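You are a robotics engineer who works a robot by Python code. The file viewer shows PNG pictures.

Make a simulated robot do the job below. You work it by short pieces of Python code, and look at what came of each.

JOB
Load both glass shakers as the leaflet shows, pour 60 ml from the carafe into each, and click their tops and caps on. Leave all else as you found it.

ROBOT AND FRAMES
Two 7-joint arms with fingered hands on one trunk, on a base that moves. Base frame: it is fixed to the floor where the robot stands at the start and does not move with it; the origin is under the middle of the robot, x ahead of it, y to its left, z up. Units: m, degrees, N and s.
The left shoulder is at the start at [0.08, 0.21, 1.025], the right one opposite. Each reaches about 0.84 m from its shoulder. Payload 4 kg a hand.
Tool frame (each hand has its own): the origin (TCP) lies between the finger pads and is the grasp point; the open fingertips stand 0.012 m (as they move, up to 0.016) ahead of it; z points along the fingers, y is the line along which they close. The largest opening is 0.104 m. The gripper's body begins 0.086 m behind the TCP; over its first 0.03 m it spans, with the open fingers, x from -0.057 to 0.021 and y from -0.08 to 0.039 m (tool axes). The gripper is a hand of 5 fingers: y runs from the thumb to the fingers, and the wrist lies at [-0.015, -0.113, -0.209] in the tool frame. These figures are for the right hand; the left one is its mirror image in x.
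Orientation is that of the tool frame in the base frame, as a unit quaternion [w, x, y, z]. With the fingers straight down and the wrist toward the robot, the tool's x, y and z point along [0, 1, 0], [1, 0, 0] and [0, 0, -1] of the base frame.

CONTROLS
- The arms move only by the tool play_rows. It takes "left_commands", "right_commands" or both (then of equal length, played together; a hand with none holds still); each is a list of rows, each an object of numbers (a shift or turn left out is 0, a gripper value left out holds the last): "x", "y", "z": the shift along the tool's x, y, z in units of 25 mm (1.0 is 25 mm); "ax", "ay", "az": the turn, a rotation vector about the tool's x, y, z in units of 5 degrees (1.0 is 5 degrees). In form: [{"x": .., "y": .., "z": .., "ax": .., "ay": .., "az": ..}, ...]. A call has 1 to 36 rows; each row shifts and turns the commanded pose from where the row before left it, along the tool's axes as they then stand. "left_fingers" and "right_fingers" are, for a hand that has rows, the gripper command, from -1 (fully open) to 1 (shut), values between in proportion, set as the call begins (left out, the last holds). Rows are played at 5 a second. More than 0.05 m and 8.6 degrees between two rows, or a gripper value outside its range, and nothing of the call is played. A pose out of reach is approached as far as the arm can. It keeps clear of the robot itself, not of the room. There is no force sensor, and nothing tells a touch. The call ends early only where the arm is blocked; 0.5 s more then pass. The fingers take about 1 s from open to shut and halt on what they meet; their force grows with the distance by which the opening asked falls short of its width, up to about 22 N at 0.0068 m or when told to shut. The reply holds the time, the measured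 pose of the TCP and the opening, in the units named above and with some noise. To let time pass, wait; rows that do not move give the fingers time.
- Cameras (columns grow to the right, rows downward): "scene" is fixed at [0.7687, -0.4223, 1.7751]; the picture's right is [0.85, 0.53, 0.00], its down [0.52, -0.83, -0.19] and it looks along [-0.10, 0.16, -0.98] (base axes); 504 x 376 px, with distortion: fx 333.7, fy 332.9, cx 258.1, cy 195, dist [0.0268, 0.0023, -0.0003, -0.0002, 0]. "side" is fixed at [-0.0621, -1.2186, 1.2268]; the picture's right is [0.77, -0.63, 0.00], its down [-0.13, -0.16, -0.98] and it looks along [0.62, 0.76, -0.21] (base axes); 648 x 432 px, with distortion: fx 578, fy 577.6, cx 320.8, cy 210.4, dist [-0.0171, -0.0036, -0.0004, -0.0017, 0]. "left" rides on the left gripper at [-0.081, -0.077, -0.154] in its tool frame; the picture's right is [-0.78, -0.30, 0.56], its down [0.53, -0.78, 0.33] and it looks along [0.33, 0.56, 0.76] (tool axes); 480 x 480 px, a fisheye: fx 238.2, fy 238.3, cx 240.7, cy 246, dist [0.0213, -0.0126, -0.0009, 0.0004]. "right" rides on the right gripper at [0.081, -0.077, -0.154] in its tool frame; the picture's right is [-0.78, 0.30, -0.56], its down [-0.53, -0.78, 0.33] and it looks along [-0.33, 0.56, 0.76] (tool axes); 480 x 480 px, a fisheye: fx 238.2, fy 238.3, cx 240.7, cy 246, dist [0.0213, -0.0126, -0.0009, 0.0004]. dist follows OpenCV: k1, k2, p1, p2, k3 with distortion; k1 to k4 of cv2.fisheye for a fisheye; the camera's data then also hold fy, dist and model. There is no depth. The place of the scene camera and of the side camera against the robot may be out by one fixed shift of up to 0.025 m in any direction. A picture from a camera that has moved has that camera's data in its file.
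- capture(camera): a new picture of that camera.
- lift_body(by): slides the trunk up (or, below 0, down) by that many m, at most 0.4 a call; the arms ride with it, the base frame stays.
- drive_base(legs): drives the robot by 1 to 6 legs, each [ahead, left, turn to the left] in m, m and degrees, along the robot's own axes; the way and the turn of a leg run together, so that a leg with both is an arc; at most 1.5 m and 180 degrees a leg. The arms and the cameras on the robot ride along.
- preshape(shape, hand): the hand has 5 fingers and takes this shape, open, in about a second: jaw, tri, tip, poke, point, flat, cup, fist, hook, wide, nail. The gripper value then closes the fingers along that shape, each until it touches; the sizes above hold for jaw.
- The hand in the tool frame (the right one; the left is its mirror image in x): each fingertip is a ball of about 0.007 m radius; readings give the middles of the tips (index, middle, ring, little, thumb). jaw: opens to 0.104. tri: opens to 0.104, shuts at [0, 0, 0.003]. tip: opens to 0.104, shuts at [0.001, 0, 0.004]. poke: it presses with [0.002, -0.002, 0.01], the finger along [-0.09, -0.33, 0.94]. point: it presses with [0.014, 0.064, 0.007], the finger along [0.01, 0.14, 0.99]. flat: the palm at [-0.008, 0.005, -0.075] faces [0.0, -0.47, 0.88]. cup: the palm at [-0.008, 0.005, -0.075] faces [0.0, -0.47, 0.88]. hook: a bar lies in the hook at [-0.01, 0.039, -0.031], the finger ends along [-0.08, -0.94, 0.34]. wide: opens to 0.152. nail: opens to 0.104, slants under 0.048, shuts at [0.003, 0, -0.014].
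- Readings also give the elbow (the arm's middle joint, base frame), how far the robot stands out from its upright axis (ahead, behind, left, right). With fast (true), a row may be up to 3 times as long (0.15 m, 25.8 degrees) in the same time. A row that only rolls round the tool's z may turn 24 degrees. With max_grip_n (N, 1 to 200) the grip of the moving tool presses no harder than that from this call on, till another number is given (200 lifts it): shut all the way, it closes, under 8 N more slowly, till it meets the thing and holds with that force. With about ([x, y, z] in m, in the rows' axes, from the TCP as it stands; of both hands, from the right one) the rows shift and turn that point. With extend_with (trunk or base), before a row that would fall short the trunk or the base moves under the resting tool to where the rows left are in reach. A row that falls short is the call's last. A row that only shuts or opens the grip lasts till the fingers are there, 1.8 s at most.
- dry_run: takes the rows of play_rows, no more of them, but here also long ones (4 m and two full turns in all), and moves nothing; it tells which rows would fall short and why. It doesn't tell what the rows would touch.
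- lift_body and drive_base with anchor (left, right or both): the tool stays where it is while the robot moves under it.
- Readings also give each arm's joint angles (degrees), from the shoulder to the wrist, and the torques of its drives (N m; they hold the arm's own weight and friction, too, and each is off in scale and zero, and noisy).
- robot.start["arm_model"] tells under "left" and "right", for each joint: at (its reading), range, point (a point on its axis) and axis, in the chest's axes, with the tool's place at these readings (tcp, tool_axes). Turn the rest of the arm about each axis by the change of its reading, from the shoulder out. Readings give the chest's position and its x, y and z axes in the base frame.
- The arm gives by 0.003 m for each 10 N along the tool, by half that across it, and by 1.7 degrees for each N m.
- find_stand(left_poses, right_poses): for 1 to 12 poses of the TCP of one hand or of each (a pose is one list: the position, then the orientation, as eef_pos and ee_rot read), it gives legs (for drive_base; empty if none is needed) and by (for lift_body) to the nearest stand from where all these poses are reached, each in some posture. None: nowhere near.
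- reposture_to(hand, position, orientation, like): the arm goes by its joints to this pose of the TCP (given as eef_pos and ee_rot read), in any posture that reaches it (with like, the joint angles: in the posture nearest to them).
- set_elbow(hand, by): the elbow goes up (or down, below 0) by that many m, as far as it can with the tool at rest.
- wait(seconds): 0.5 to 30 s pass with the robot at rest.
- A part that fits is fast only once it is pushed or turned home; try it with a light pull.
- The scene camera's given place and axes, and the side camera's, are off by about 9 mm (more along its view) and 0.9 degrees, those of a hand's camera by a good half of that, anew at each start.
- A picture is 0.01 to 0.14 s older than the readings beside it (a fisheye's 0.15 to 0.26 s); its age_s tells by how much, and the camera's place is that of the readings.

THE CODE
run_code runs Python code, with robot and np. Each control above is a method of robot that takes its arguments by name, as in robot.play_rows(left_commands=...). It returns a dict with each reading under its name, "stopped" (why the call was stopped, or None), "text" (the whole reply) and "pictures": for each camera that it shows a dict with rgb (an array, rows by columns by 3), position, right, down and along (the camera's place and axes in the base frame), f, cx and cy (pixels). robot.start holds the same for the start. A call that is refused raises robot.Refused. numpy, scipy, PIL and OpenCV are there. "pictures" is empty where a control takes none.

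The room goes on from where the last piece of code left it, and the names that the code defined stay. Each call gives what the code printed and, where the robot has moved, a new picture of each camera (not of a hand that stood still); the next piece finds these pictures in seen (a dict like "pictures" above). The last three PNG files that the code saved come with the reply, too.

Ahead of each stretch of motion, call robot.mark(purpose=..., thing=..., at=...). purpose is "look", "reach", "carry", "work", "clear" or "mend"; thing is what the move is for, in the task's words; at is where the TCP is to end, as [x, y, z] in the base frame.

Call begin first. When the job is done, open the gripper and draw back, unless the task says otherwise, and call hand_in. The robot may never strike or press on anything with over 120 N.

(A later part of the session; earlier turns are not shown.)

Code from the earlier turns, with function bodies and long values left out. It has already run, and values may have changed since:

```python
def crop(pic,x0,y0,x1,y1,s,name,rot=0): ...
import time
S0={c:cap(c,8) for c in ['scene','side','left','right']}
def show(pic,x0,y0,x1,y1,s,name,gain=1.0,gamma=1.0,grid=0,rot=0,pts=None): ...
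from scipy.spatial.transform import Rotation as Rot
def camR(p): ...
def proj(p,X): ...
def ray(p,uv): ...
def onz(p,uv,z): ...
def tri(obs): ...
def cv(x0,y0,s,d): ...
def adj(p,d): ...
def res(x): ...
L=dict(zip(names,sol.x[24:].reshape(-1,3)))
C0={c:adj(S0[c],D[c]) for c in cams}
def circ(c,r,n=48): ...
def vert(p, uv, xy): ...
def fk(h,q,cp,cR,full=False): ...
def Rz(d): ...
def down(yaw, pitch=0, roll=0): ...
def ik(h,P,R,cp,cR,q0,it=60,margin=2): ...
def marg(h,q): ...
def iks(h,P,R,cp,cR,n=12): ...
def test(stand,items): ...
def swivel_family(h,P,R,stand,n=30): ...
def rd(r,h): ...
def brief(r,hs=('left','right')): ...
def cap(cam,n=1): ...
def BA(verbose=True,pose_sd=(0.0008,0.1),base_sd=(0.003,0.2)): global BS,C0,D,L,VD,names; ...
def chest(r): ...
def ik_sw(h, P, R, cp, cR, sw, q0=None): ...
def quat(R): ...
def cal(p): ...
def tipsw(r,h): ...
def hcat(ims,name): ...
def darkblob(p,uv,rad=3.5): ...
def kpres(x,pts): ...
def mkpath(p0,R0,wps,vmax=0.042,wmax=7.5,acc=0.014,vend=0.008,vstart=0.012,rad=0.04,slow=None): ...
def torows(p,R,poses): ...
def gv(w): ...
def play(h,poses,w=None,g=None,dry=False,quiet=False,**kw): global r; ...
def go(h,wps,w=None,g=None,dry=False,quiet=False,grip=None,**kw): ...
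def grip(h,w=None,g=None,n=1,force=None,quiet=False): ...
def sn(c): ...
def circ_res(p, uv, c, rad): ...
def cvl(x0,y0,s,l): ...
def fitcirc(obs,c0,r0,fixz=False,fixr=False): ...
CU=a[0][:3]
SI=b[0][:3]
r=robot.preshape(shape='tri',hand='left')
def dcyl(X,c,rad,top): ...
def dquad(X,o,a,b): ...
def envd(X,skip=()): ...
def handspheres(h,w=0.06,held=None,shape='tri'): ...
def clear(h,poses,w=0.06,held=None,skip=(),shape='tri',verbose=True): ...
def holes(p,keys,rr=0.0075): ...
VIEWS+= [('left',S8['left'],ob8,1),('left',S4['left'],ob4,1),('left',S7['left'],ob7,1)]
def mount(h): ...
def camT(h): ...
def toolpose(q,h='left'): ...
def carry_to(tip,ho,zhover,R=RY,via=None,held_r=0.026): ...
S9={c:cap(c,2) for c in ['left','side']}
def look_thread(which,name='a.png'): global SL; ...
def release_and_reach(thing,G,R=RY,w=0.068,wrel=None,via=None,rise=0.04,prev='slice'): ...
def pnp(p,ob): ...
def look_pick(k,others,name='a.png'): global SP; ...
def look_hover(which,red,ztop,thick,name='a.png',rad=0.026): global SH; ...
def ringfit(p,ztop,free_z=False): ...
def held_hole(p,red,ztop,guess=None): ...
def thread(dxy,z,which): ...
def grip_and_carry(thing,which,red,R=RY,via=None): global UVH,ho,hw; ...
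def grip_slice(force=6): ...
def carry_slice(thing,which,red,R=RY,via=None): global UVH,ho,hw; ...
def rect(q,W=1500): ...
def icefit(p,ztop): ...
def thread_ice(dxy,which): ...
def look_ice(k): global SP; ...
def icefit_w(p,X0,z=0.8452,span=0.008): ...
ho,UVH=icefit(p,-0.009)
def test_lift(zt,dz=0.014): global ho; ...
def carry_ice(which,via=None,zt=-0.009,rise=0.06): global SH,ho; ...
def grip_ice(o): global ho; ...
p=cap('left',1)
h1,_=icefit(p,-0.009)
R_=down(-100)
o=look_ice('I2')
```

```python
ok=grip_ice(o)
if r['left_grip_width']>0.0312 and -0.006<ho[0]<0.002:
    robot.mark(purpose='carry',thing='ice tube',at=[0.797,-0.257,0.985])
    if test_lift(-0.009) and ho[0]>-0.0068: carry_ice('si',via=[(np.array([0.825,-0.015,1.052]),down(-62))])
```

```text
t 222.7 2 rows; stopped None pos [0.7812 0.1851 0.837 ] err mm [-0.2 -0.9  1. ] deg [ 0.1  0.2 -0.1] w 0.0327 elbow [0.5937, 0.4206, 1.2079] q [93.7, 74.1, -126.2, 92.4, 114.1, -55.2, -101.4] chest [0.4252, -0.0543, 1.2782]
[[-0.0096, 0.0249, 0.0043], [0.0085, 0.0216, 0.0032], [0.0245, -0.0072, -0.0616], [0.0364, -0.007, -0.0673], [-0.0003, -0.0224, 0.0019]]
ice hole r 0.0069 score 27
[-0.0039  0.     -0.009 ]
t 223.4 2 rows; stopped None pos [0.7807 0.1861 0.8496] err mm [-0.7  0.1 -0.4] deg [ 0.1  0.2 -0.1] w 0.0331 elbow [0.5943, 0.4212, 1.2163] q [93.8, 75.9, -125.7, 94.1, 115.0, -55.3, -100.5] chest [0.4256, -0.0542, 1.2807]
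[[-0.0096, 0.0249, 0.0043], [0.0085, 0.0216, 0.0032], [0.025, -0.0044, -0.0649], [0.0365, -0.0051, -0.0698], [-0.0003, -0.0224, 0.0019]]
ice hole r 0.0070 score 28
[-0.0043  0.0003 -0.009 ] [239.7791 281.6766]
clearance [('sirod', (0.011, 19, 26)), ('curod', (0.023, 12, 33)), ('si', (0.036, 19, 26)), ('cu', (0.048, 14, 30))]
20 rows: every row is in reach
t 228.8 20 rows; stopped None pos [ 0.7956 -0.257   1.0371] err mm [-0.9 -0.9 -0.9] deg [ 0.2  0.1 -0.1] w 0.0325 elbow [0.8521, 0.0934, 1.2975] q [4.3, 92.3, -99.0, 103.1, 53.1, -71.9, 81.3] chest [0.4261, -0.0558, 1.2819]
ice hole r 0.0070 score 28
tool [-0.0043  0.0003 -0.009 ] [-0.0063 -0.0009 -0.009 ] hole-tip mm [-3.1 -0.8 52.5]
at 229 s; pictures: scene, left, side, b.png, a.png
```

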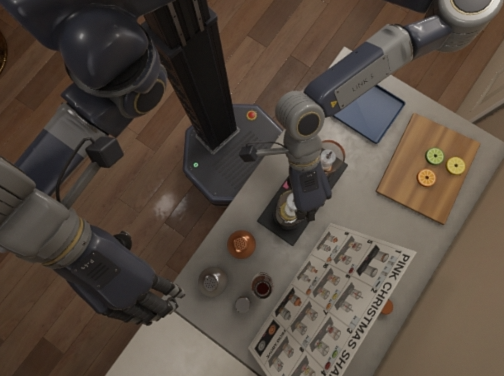

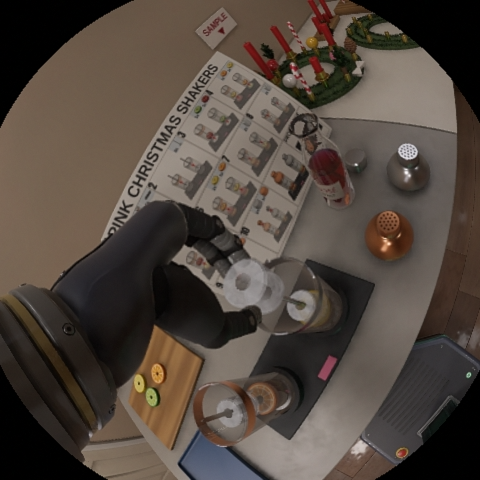

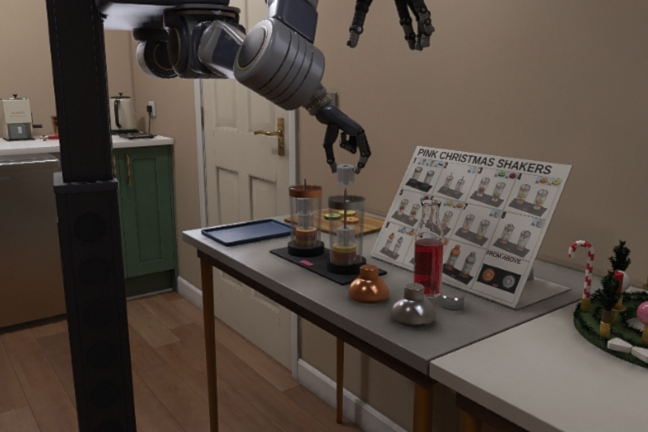

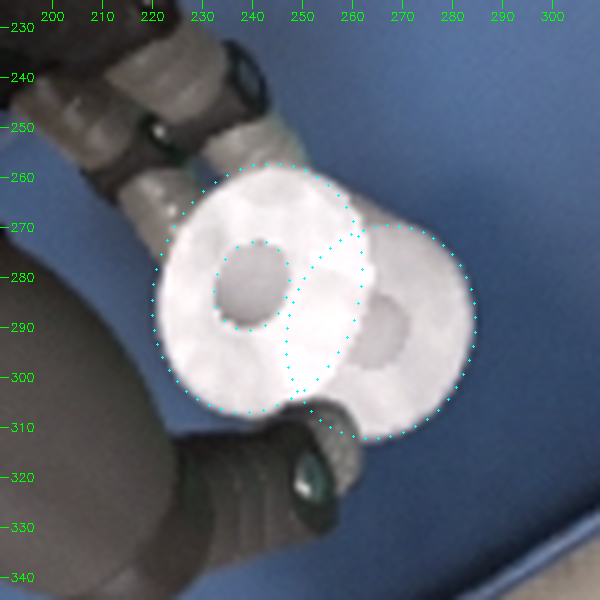

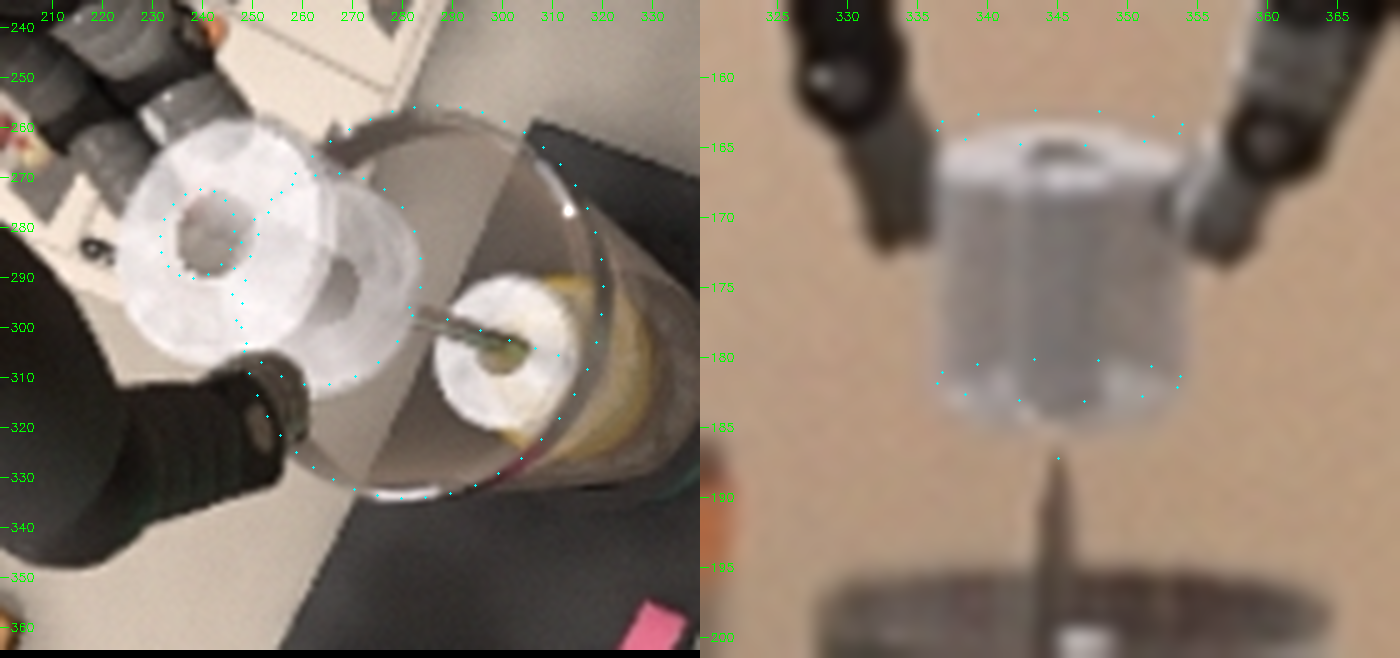

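```python
thread_ice((-0.0005,-0.001),'si')
```

```text
t 230.1 5 rows; stopped None pos [ 0.7943 -0.2567  0.9828] err mm [-1.7  0.4 -1.2] deg [ 0.2  0.1 -0.1] w 0.0325 elbow [0.8504, 0.0925, 1.2636] q [3.3, 85.3, -105.3, 100.8, 44.2, -68.4, 84.7] chest [0.427, -0.0559, 1.2833]
at 230 s; pictures: scene, left, side, a.png
```

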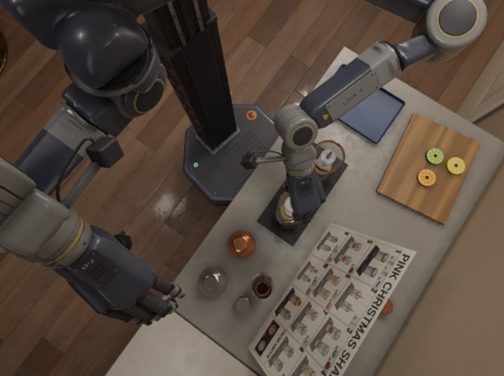

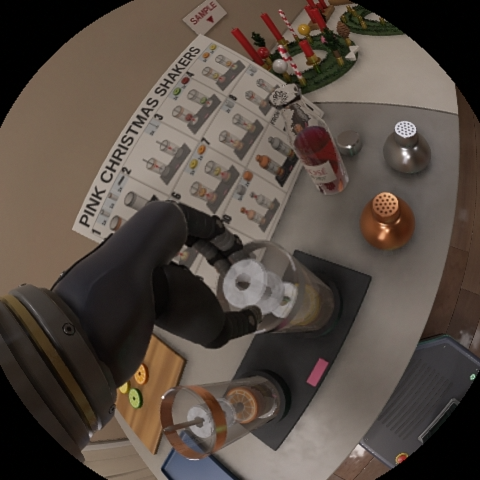

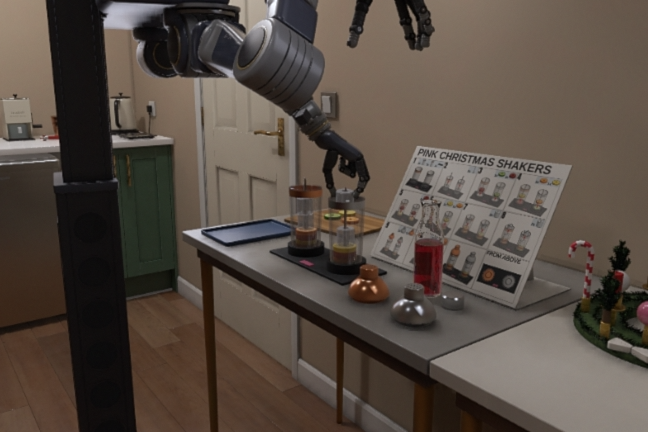

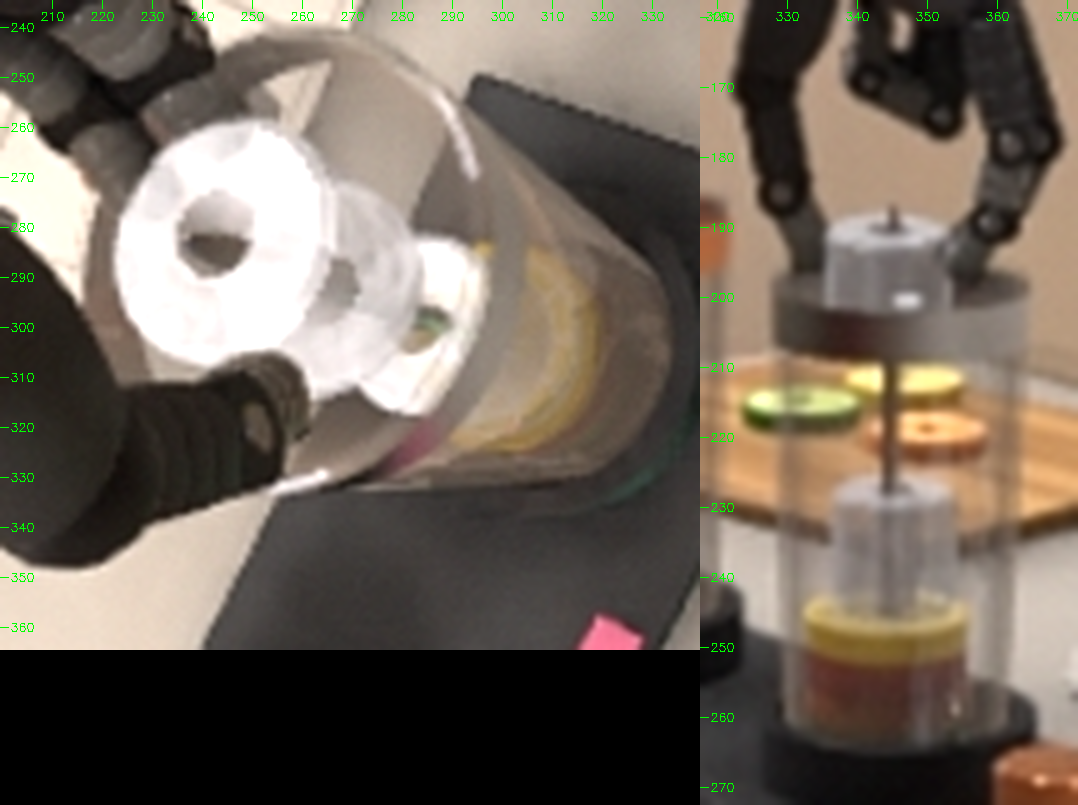

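```python
S11={c:cap(c,6) for c in ['left','side']}
CAR=L['Car'].copy()
a=show(S11['left'],255,72,365,205,7,None,gain=1.7,grid=10);b=show(S11['side'],400,185,460,305,8,None,gain=1.6,grid=10);hcat([a,b],'a.png')
a=show(VD[6],385,65,450,185,8,None,gain=1.7,grid=10);b=show(S9['left'],315,45,390,145,9,None,gain=1.7,grid=10);hcat([a,b],'b.png')
a=show(VD[5],120,210,190,280,9,None,gain=1.8,grid=10);b=show(S0['scene'],243,265,283,305,14,None,gain=1.7,grid=10);hcat([a,b],'c.png')
```

```text
at 230 s; pictures: a.png, b.png, c.png
```

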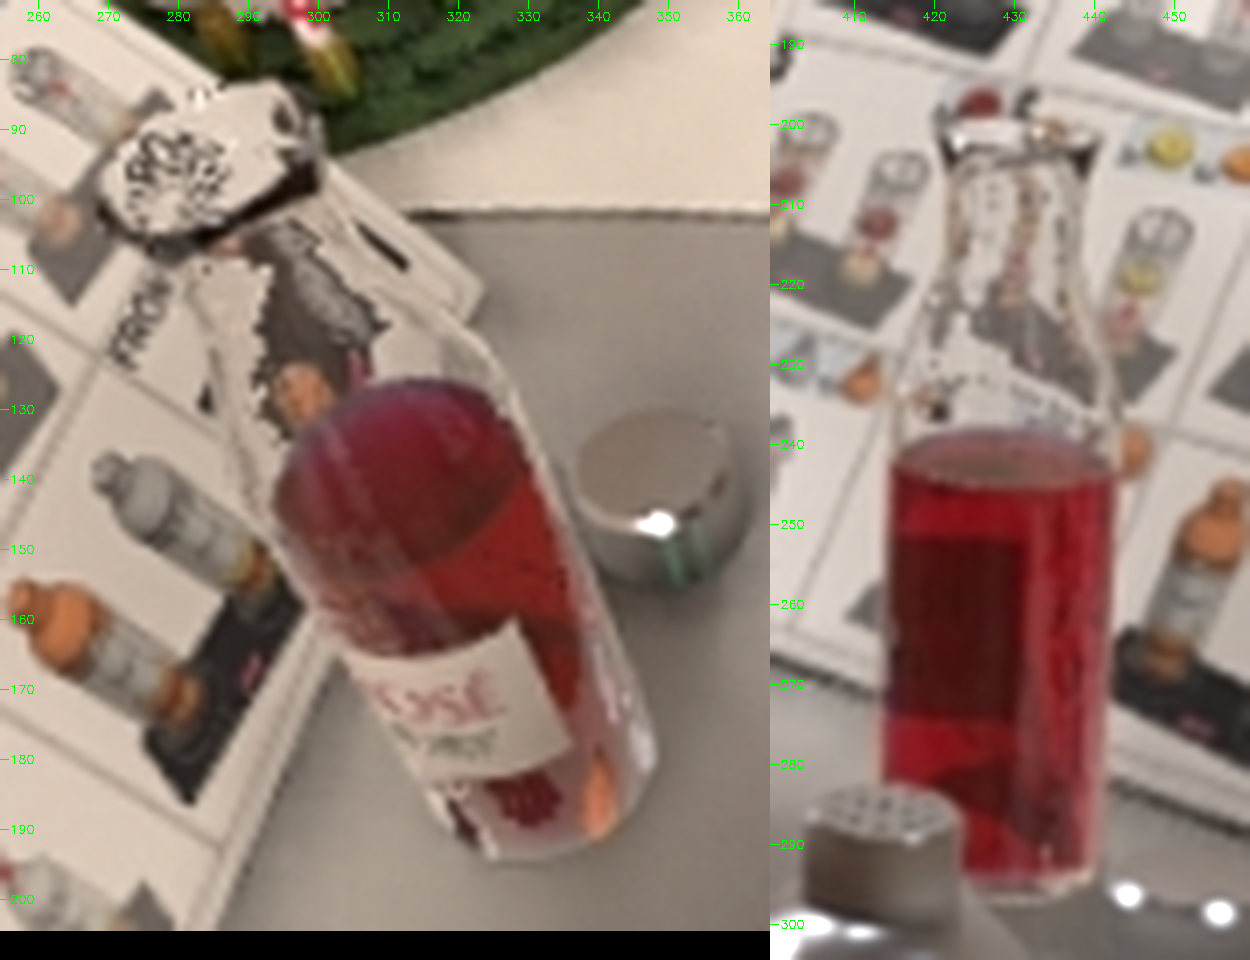

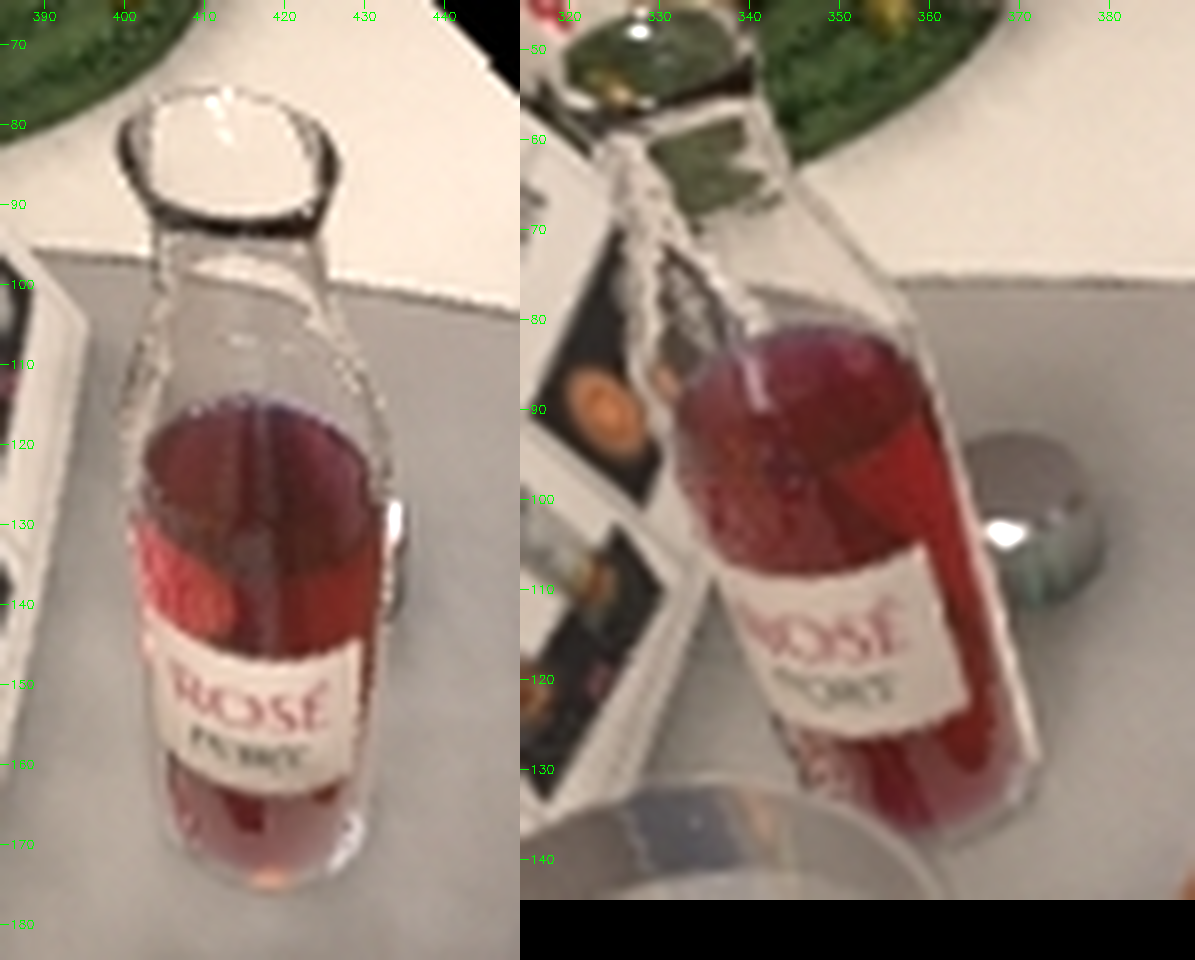

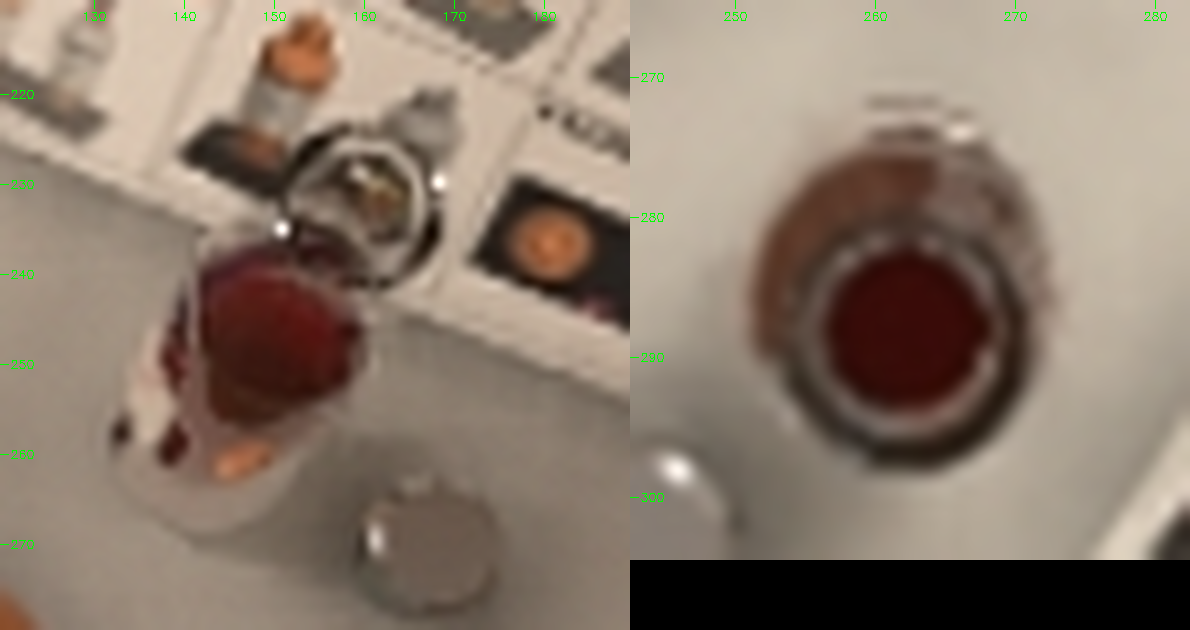

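```python
q=cal(S11['left']);allp=np.array([L[n] for n in ('Lbr','Ct','St','Scap','Car','Mfr','Mnr','pink','Ltr','Mnl')])
show(q,280,105,440,300,7,'a.png',gain=1.6,grid=10,pts=proj(q,allp))
cc=np.array([1.156,-0.344,0.823])
ims=[]
for v in (VD[8],VD[7]):
    u=proj(v,cc)[0];ims.append(show(v,u[0]-25,u[1]-25,u[0]+25,u[1]+25,12,None,gain=2,grid=10,pts=proj(v,np.vstack([circ(cc,0.022,24),circ(cc-[0,0,0.021],0.022,24)]))))
v=C0['scene'];u=proj(v,cc)[0];ims.append(show(v,u[0]-15,u[1]-15,u[0]+15,u[1]+15,14,None,gain=1.5,grid=10,pts=proj(v,np.vstack([circ(cc,0.022,24)]))))
hcat(ims,'b.png')
show(VD[8],270,100,480,320,5,'c.png',gain=2,grid=10)
```

```text
at 230 s; pictures: a.png, b.png, c.png
```

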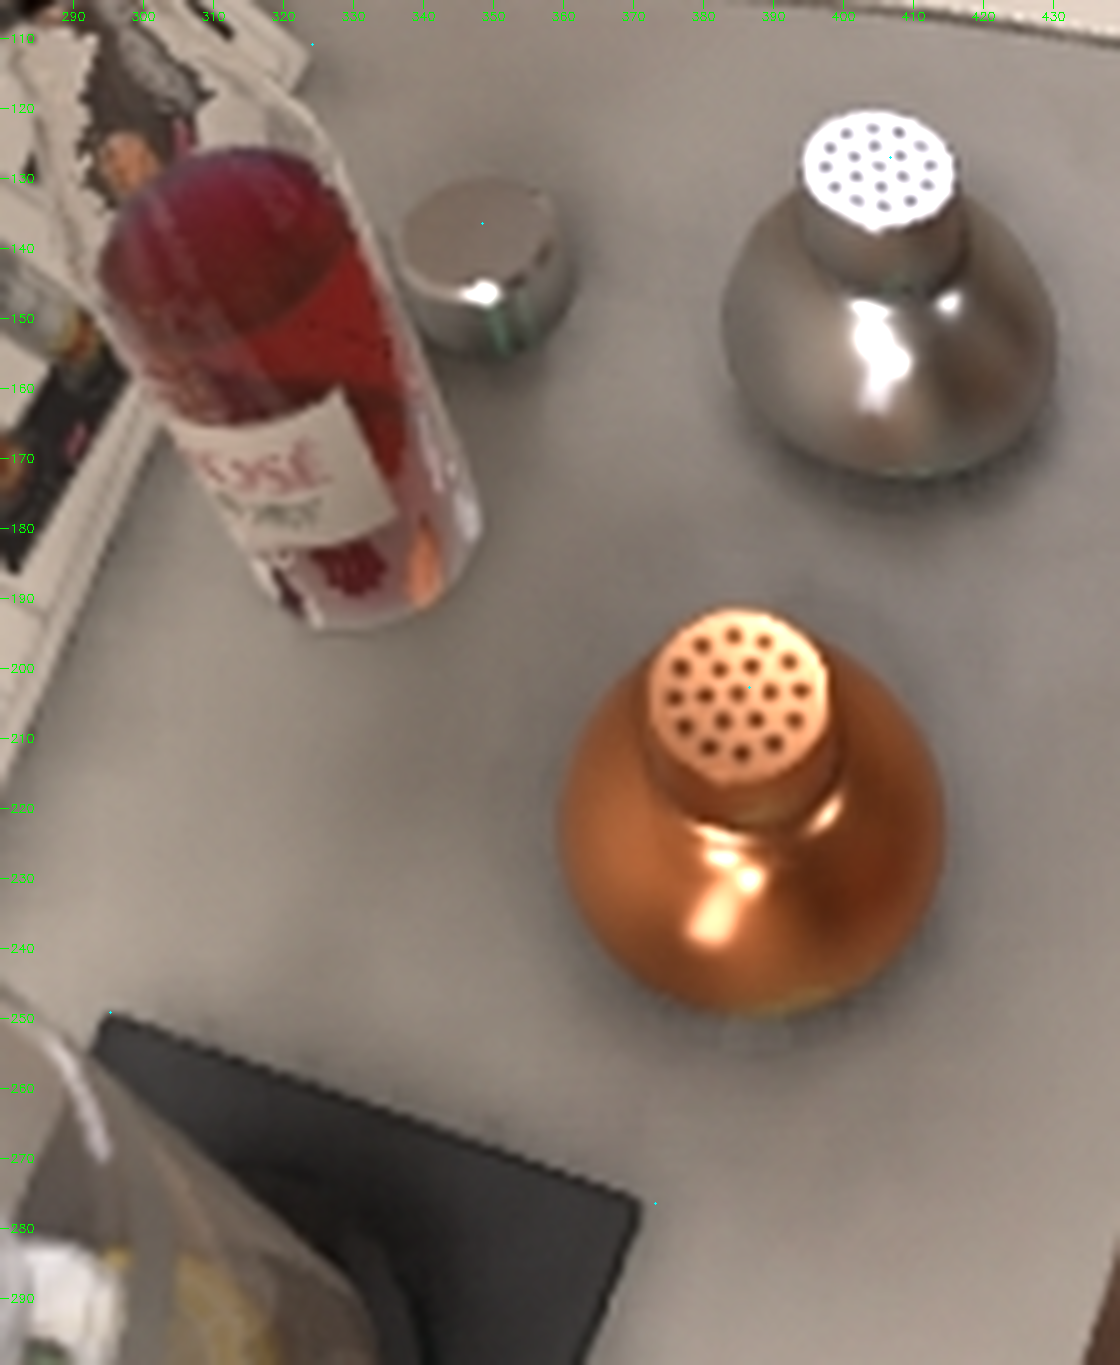

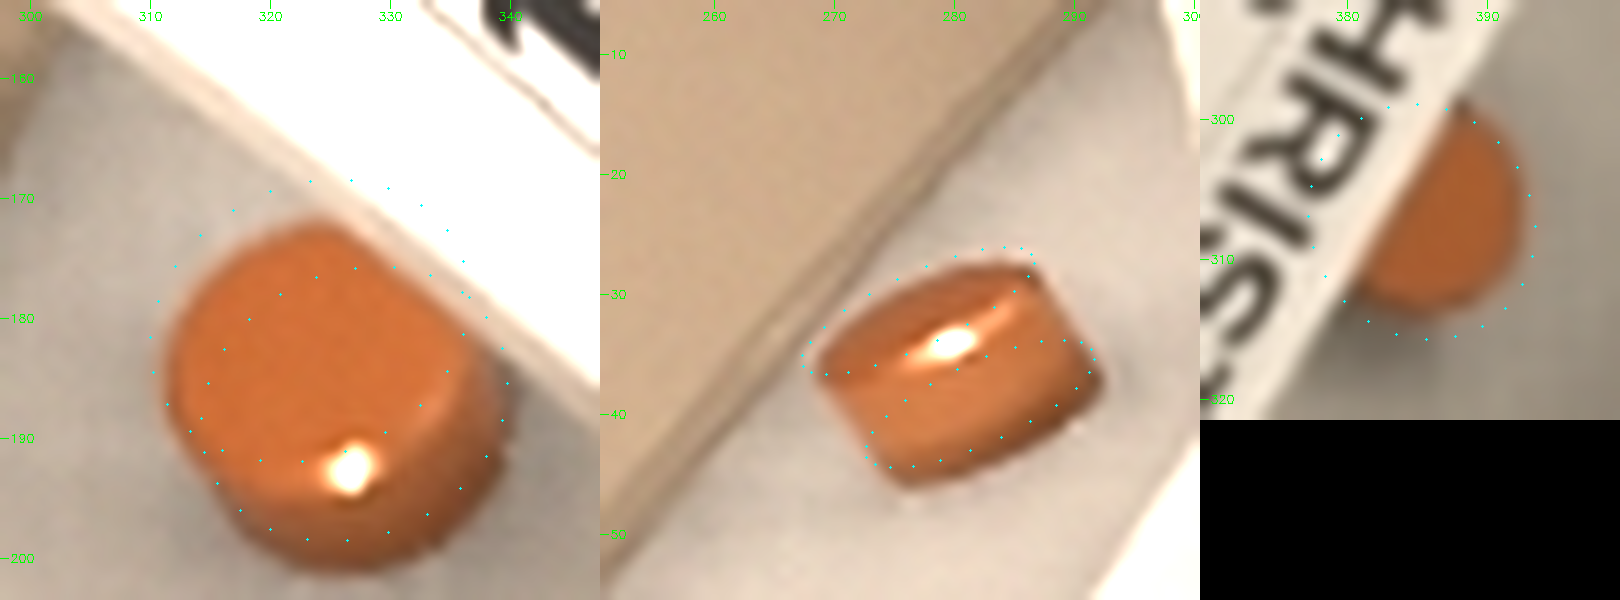

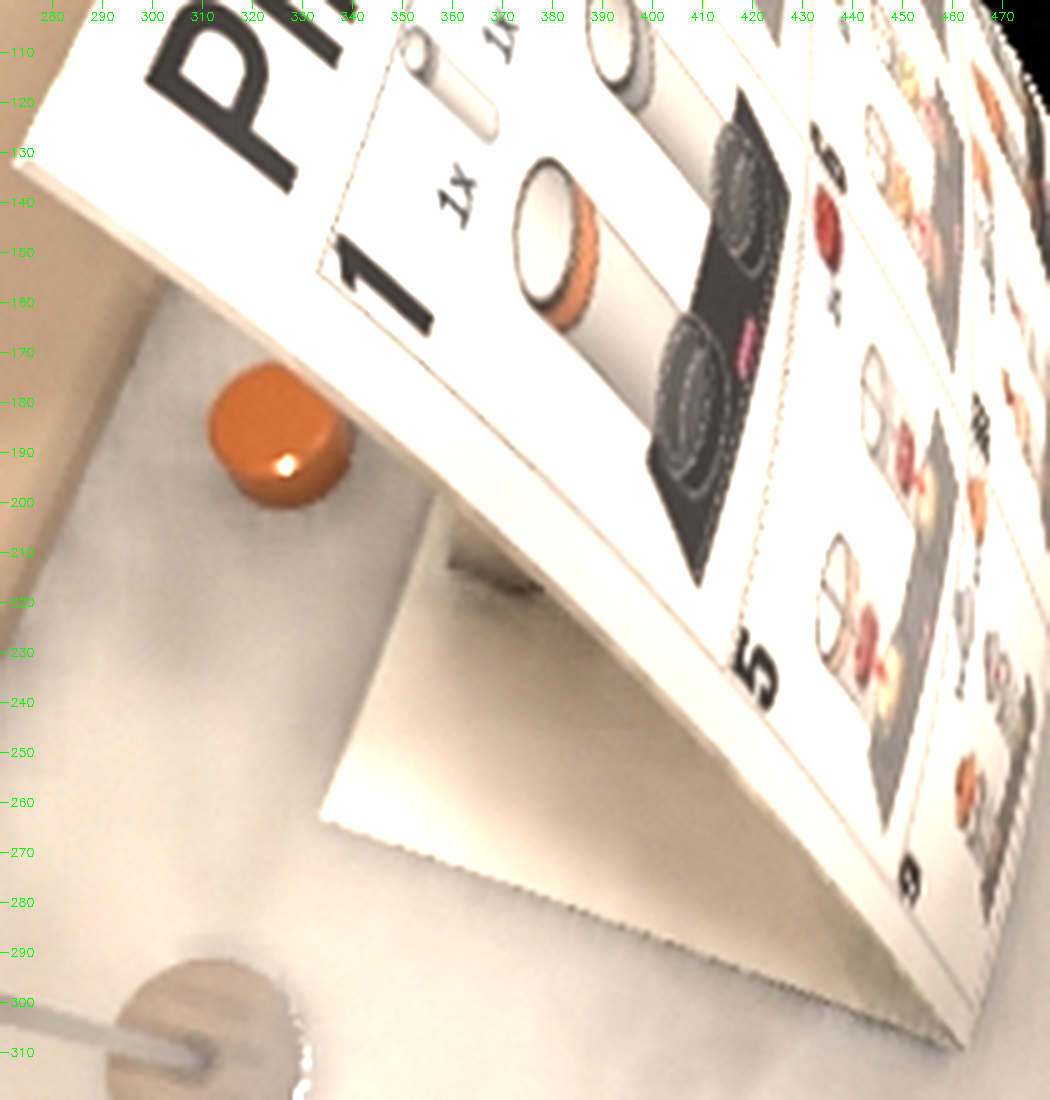

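```python
ob=cv(280,105,7,dict(Ct=(738,694),St=(879,167),Scap=(477,234),Mfr=(103,1011),Mnr=(644,1201)));ob.update(cv(255,72,7,dict(Car=(208,160),Lbr=(488,288))))
VIEWS.append(('left',S11['left'],ob,1))
VIEWS[8][2].update(cv(298,164,12,dict(Ccap=(313,358))));VIEWS[8][2].update(cv(270,100,5,dict(Ltl=(14,160),Lbl=(963,1050))))
u=proj(VD[7],cc)[0];VIEWS[7][2].update(cv(int(u[0]-25),int(u[1]-25),12,dict(Ccap=(925-600,325))))
u=proj(C0['scene'],cc)[0];VIEWS[0][2].update(cv(int(u[0]-15),int(u[1]-15),14,dict(Ccap=(1418-1200,207))))
u=proj(VD[8],cc)[0];print(int(u[0]-25),int(u[1]-25));VIEWS[8][2].update(cv(int(u[0]-25),int(u[1]-25),12,dict(Ccap=(313,358))))
BA(False)
for k in 'Ct St Scap Ccap Car Ltl Lbl Lbr tc'.split():print(k,L[k])
CAR=L['Car'].copy()
print('plate corner',onz(VD[8],cv(270,100,5,dict(a=(320,817)))['a'],0.806),'strut',onz(VD[8],cvl(270,100,5,[(447,568),(540,592)]),0.806),'wall foot',onz(VD[8],cvl(270,100,5,[(165,290),(0,630)]),0.802))
```

```text
298 154
scene [ 0.0232 -0.0051 -0.0106] [-0.5976 -0.0844  0.2478] sd [0.0021 0.002  0.0016]
side [ 0.0078 -0.0061  0.0278] [-0.6165 -0.1871  0.225 ] sd [0.0031 0.0023 0.0028]
left [-0.      0.0008 -0.0023] [-0.4468 -0.2887  0.537 ] sd [0.0007 0.0008 0.001 ]
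right [-0.0034 -0.0046 -0.0094] [ 0.0597 -0.3265  0.022 ] sd [0.0009 0.0011 0.0014]
base [0.0004 0.0003] 0.01799307345860836
0 scene rms 0.25 [] [-0. -0. -0.] [-0.  0.  0.]
1 side rms 0.37 [('R3', np.float64(1.0))] [-0. -0. -0.] [ 0. -0.  0.]
2 left rms 0.34 [] [-0.0001 -0.0001  0.    ] [-0.0409  0.0119  0.0018]
3 right rms 0.42 [] [-0.      0.     -0.0001] [-0.042  -0.0003 -0.0138]
4 left rms 0.34 [('At', np.float64(1.1))] [0.     0.0002 0.0008] [ 0.0351 -0.0685  0.1003]
5 right rms 0.32 [('Bt', np.float64(1.1))] [ 0.0001  0.0002 -0.0002] [0.0208 0.0008 0.0151]
6 left rms 0.29 [] [0.0005 0.0006 0.    ] [-0.0108  0.0187  0.0498]
7 left rms 0.09 [] [-0.0015  0.0008  0.0002] [-0.1706 -0.0642 -0.043 ]
8 left rms 0.14 [] [ 0.0005 -0.0008 -0.0005] [ 0.0367  0.0592 -0.015 ]
9 left rms 0.18 [] [ 0.0001 -0.0002  0.0001] [-0.0034  0.0115  0.0074]
10 left rms 0.27 [] [-0.0002  0.     -0.0042] [ 0.0336  0.0083 -0.0677]
Ct [ 0.7266 -0.4088  0.8627]
St [ 0.7136 -0.5396  0.863 ]
Scap [ 0.8183 -0.5463  0.8232]
Ccap [ 1.1559 -0.3408  0.8195]
Car [ 0.8345 -0.4689  0.9905]
Ltl [ 1.0657 -0.2242  1.0642]
Lbl [ 0.9154 -0.217   0.8034]
Lbr [ 0.8941 -0.6368  0.8035]
tc [0.6657 0.3032 0.803 ]
plate corner [ 1.106  -0.2254  0.806 ] strut [[ 1.0918 -0.3067  0.806 ]
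 [ 1.0628 -0.3051  0.806 ]] wall foot [[ 1.2222 -0.4015  0.802 ]
 [ 1.2357 -0.2579  0.802 ]]
at 230 s; pictures: none, as the robot has not moved
```

```python
def prof(q,x0,y0,s,pl):
    return [vert(q,uv,CAR) for uv in cvl(x0,y0,s,pl)]
print('side L',prof(C0['side'],400,185,8,[(168,130),(178,180),(178,220),(176,260),(160,310),(135,370),(123,410),(121,460),(118,600),(112,780)]))
print('side R',prof(C0['side'],400,185,8,[(332,138),(316,180),(311,220),(313,260),(328,320),(345,380),(349,420),(346,470),(341,650),(336,860)]))
print('l6 L',prof(VD[6],385,65,8,[(118,155),(150,235),(153,280),(145,330),(128,390),(123,440),(128,520),(140,650),(160,800)]))
print('l6 R',prof(VD[6],385,65,8,[(341,165),(326,235),(328,290),(350,335),(378,390),(391,450),(389,520),(382,650),(368,820)]))
o1=(VD[6],cvl(385,65,8,[(143,462),(165,422),(205,400),(255,393),(320,412),(362,448),(380,495),(355,552),(290,575),(220,562),(165,520)]))
o2=(VD[10],cvl(255,72,7,[(274,495),(290,450),(345,400),(420,377),(480,392),(520,430),(533,470),(500,520),(440,558),(370,575),(300,550)]))
o3=(C0['side'],cvl(400,185,8,[(124,456),(344,466),(235,429),(235,490)]))
for oo in ([o1],[o2],[o1,o2,o3]): print(fitcirc(oo,np.r_[CAR[:2],0.906],0.026))
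print('mouth',fitcirc([(VD[6],cvl(385,65,8,[(118,150),(150,103),(225,86),(300,108),(341,165)])),(VD[10],cvl(255,72,7,[(97,200),(120,140),(190,97),(265,82),(315,105),(322,150)])),(C0['scene'],cvl(243,265,14,[(152,335),(275,468),(403,345),(370,250)]))],CAR,0.0205))
print('neck inner from above',np.linalg.norm(np.diff(onz(C0['scene'],cvl(243,265,14,[(198,328),(360,328)]),0.965),axis=0))/2)
```

```text
side L [(-0.0192, 0.9915), (-0.0163, 0.9788), (-0.0159, 0.9686), (-0.0161, 0.9584), (-0.0196, 0.9454), (-0.0253, 0.9296), (-0.0279, 0.9191), (-0.028, 0.906), (-0.0276, 0.8691), (-0.0276, 0.8207)]
side R [(0.0208, 0.9909), (0.0174, 0.9801), (0.0166, 0.9699), (0.0175, 0.9597), (0.0218, 0.9446), (0.0266, 0.9294), (0.028, 0.9192), (0.0278, 0.9062), (0.0285, 0.8589), (0.0297, 0.8028)]
l6 L [(-0.0204, 0.9917), (-0.0168, 0.9727), (-0.0176, 0.9618), (-0.0205, 0.9493), (-0.0257, 0.9338), (-0.0281, 0.9201), (-0.0291, 0.8966), (-0.0292, 0.854), (-0.0265, 0.7963)]
l6 R [(0.0212, 0.9915), (0.0173, 0.9748), (0.017, 0.9616), (0.021, 0.9512), (0.0264, 0.9384), (0.0291, 0.9231), (0.029, 0.9031), (0.0288, 0.8621), (0.0288, 0.7988)]
(array([ 0.8334, -0.4717,  0.906 ,  0.0264]), array([ 0. , -0. , -0.1, -0.3, -0.1,  0.2,  0.3, -0.2, -0.3, -0.1,  0.4,  0. ,  0. ]))
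(array([ 0.8346, -0.47  ,  0.9061,  0.0268]), array([-0.4, -0.6, -0.4, -0. ,  1. ,  0.6, -1.2, -0.5,  0.2,  0.3,  0.7,  0. ,  0. ]))
(array([ 0.8335, -0.4692,  0.9078,  0.0266]), array([ 0.3, -0. , -0.2, -0.5, -0.3,  0. ,  0.3,  0.2,  0.1,  0.4,  0.9, -0.5, -0.5, -0.2,  0.2,  1.3,  0.8, -1.2, -0.7, -0.1, -0.1,  0.3, -0.1, -0.6, -0.3,
       -0.2,  0. ,  0. ]))
mouth (array([ 0.8339, -0.4683,  0.9917,  0.021 ]), array([ 0.1, -0.3, -0.7, -0.5,  0.2,  0.4, -0.7,  0.1,  0.6,  0.8, -1.1,  0.2,  0.1,  0.1,  0.1,  0. ,  0. ]))
neck inner from above 0.013754802812411624
at 230 s; pictures: none, as the robot has not moved
```

```python
CAR=np.array([0.834,-0.469,0.802]);RI=0.0263
PH=np.array([0.0035,0.118,0.128,0.135,0.148,0.158,0.165,0.176,0.19]);PR=np.array([RI,RI,0.0252,0.0236,0.0186,0.0152,0.0146,0.0147,0.0186])
def vol_below(th,c,PH=PH,PR=PR):
    # carafe tilted th about y; height of point = h*cos(th) - x*sin(th) ; liquid where height<c
    h=np.linspace(PH[0],PH[-1],400);R=np.interp(h,PH,PR);t=np.radians(th)
    x0=np.clip((h*np.cos(t)-c)/max(np.sin(t),1e-6)/R,-1,1)
    A=R*R*(np.arccos(x0)-x0*np.sqrt(1-x0*x0));return np.trapezoid(A,h)*1e6
def vret(th,sill=False):
    t=np.radians(th);c=PH[-1]*np.cos(t)-PR[-1]*np.sin(t)
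    if sill: c=(PH*np.cos(t)-PR*np.sin(t))[-4:].max()
    return vol_below(th,c)
V0=np.pi*RI**2*(0.105-0.0035)*1e6;print(V0)
for th in range(68,93,2): print(th,round(vret(th)),round(vret(th,True)))
def side_R(psi,beta):
    z=np.array([np.cos(np.radians(beta)),0,-np.sin(np.radians(beta))]);x=np.array([np.sin(np.radians(beta)),0,np.cos(np.radians(beta))])
    return Rz(psi)@np.array([x,np.cross(z,x),z]).T
def carafe_R(phi,th,gam):
    ax=np.array([-np.sin(np.radians(phi)),np.cos(np.radians(phi)),0]);return Rot.from_rotvec(ax*np.radians(th)).as_matrix()@Rz(gam)
def pour_pose(lip,phi,th,Rg,tcp_c,psi,alpha):
    # tcp_c: TCP relative to carafe bottom centre (upright, as grasped); alpha: tool z heading minus pour heading
    gam=phi+alpha-psi;Rc=carafe_R(phi,th,gam)
    lipc=Rz(-gam)@np.array([0.02*np.cos(np.radians(phi)),0.02*np.sin(np.radians(phi)),0.19])
    o=np.array(lip)-Rc@lipc;return o+Rc@tcp_c,Rc@Rg,o,Rc
cp,cR=chest(r)
psi,beta=88,10;Rg=side_R(psi,beta);tcp_c=np.array([0,0,0.095])+Rg@[0,0,0.002]
def fam(P,R,name,cp=cp,cR=cR,h='right',sws=(20,45,70,95)):
    s=name
    for sw in sws:
        o=ik_sw(h,P,R,cp,cR,sw)
        s+='\n    sw%d '%sw+('--' if o is None else '%s m%.0f el %s wr %s'%(np.round(o[0]).astype(int).tolist(),marg(h,o[0]).min(),np.round(o[1][3],2),np.round(o[1][5],2)))
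    print(s)
fam(CAR+tcp_c,Rg,'grasp')
for nm,C,phi in (('si',SI,80),('cu',CU,50),('cu',CU,125)):
    for th in (55,82):
        lip=np.r_[C[:2]-0.02*np.array([np.cos(np.radians(phi)),np.sin(np.radians(phi))]),0.985]
        P,R,o,Rc=pour_pose(lip,phi,th,Rg,tcp_c,psi,-10);fam(P,R,'%s phi %d th %d'%(nm,phi,th),sws=(30,70))
```

```text
220.56033458999468
68 278 278
70 268 268
72 255 255
74 240 240
76 220 222
78 193 200
80 164 175
82 134 149
84 104 122
86 76 96
88 49 71
90 26 49
92 8 31
grasp
    sw20 [43, 51, -20, 3, 93, -98, -44] m1 el [ 0.56 -0.47  1.08] wr [ 0.71 -0.67  0.92]
    sw45 [43, 51, -46, 3, 118, -97, -45] m1 el [ 0.56 -0.47  1.08] wr [ 0.71 -0.67  0.92]
    sw70 [44, 52, -71, 3, 143, -97, -45] m1 el [ 0.56 -0.48  1.09] wr [ 0.71 -0.67  0.92]
    sw95 [44, 53, -96, 3, 168, -97, -46] m-4 el [ 0.56 -0.49  1.1 ] wr [ 0.71 -0.67  0.92]
si phi 80 th 55
    sw30 [122, 25, -111, 116, 49, -60, 2] m-15 el [ 0.34 -0.35  1.02] wr [ 0.62 -0.43  1.11]
    sw70 [102, 56, -117, 116, 49, -33, 33] m5 el [ 0.32 -0.5   1.13] wr [ 0.62 -0.43  1.11]
si phi 80 th 82
    sw30 [99, 27, -104, 129, 15, -74, 16] m8 el [ 0.38 -0.4   1.02] wr [ 0.63 -0.36  1.18]
    sw70 [84, 61, -110, 129, 18, -63, 53] m18 el [ 0.39 -0.54  1.15] wr [ 0.63 -0.36  1.18]
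cu phi 50 th 55
    sw30 [-122, -30, 43, 125, -31, -99, 116] m-15 el [ 0.49 -0.44  1.03] wr [ 0.56 -0.16  1.11]
    sw70 [23, 57, -130, 125, -3, -110, 151] m5 el [ 0.65 -0.45  1.13] wr [ 0.56 -0.16  1.11]
cu phi 50 th 82
    sw30 [9, 27, -85, 120, -25, -131, 84] m-16 el [ 0.57 -0.35  1.02] wr [ 0.61 -0.1   1.18]
    sw70 [6, 62, -103, 120, 27, -131, 130] m-16 el [ 0.69 -0.39  1.15] wr [ 0.61 -0.1   1.18]
cu phi 125 th 55
    sw30 [42, 30, -63, 91, 64, -68, -15] m47 el [ 0.52 -0.41  1.02] wr [ 0.8  -0.35  1.11]
    sw70 [49, 58, -97, 91, 88, -40, -7] m50 el [ 0.55 -0.51  1.13] wr [ 0.8  -0.35  1.11]
cu phi 125 th 82
    sw30 [39, 31, -66, 108, 37, -71, -8] m39 el [ 0.52 -0.41  1.02] wr [ 0.75 -0.29  1.18]
    sw70 [46, 63, -95, 108, 47, -49, 19] m39 el [ 0.57 -0.52  1.15] wr [ 0.75 -0.29  1.18]
at 230 s; pictures: none, as the robot has not moved
```

```python
def cam_at(h,P,R):
    c=dict(camT(h));Rc=R@camR(c);c['position']=P+R@c['position'];c['right'],c['down'],c['along']=Rc.T;return c
qL=np.array(r['left_joint angles'])
tg=np.array([CU,SI,CU-[0,0,0.14],SI-[0,0,0.14],CU+[0,0,0.06],SI+[0,0,0.06]])
res=[]
for cx in (0.64,0.68,0.72):
  for cy in (0.06,0.10,0.14):
    for cz in (1.02,1.08):
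      for yaw in (-40,-55,-70,-85):
        for pitch in (15,30):
            R=down(yaw,pitch);P=np.array([cx,cy,cz])-R@camT('left')['position']
            c=cam_at('left',P,R);uv=proj(c,tg)
            ok=(np.hypot(uv[:,0]-240,uv[:,1]-240)<215).all() and ((uv[:,0]>285)|(uv[:,1]<175)).all()
            S=handspheres('left',0.05);X=P+S[:,:3]@R.T;d=min((v-S[:,3]).min() for k,v in envd(X).items())
            if ok and d>0.06:
                q_,e,pts=ik('left',P,R,cp,cR,[70,75,-110,120,60,-60,0])
                if e<1e-3: res.append((round(marg('left',q_).min()),(cx,cy,cz),yaw,pitch,np.round(P,3),round(d,3),np.round(q_)))
res.sort(key=lambda t:-t[0])
for x in res[:14]:print(x)
```

```text
(11, (0.72, 0.14, 1.02), -70, 15, array([0.836, 0.058, 0.89 ]), np.float64(0.069), array([  96.,   64., -123.,  104.,  106.,  -32.,  -68.]))
(10, (0.72, 0.1, 1.08), -55, 15, array([0.853, 0.051, 0.95 ]), np.float64(0.084), array([  97.,   69., -119.,  118.,   75.,  -26.,  -23.]))
(10, (0.72, 0.14, 1.08), -70, 15, array([0.836, 0.058, 0.95 ]), np.float64(0.078), array([  97.,   69., -116.,  112.,  103.,  -37.,  -58.]))
(8, (0.68, 0.1, 1.08), -55, 30, array([0.83 , 0.027, 0.985]), np.float64(0.062), array([  89.,   88., -139.,  122.,   77.,   16.,  -18.]))
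(5, (0.72, 0.1, 1.08), -55, 30, array([0.87 , 0.027, 0.985]), np.float64(0.08), array([ 102.,   64., -120.,  116.,  104.,  -17.,  -56.]))
(4, (0.68, 0.1, 1.08), -55, 15, array([0.813, 0.051, 0.95 ]), np.float64(0.07), array([ 103.,   71., -127.,  124.,   69.,  -22.,  -20.]))
(4, (0.68, 0.14, 1.08), -70, 15, array([0.796, 0.058, 0.95 ]), np.float64(0.073), array([ 103.,   72., -122.,  119.,  102.,  -33.,  -59.]))
(4, (0.72, 0.1, 1.02), -55, 30, array([0.87 , 0.027, 0.925]), np.float64(0.075), array([  78.,   82., -143.,  107.,   74.,   23.,  -13.]))
(3, (0.72, 0.14, 1.08), -70, 30, array([0.846, 0.031, 0.985]), np.float64(0.066), array([ 104.,   59., -112.,  111.,  116.,  -42.,  -74.]))
(2, (0.68, 0.14, 1.08), -55, 15, array([0.813, 0.091, 0.95 ]), np.float64(0.11), array([ 105.,   81., -129.,  121.,  100.,  -16.,  -48.]))
(2, (0.72, 0.14, 1.02), -70, 30, array([0.846, 0.031, 0.925]), np.float64(0.061), array([ 105.,   53., -119.,  102.,  118.,  -41.,  -86.]))
at 230 s; pictures: none, as the robot has not moved
```

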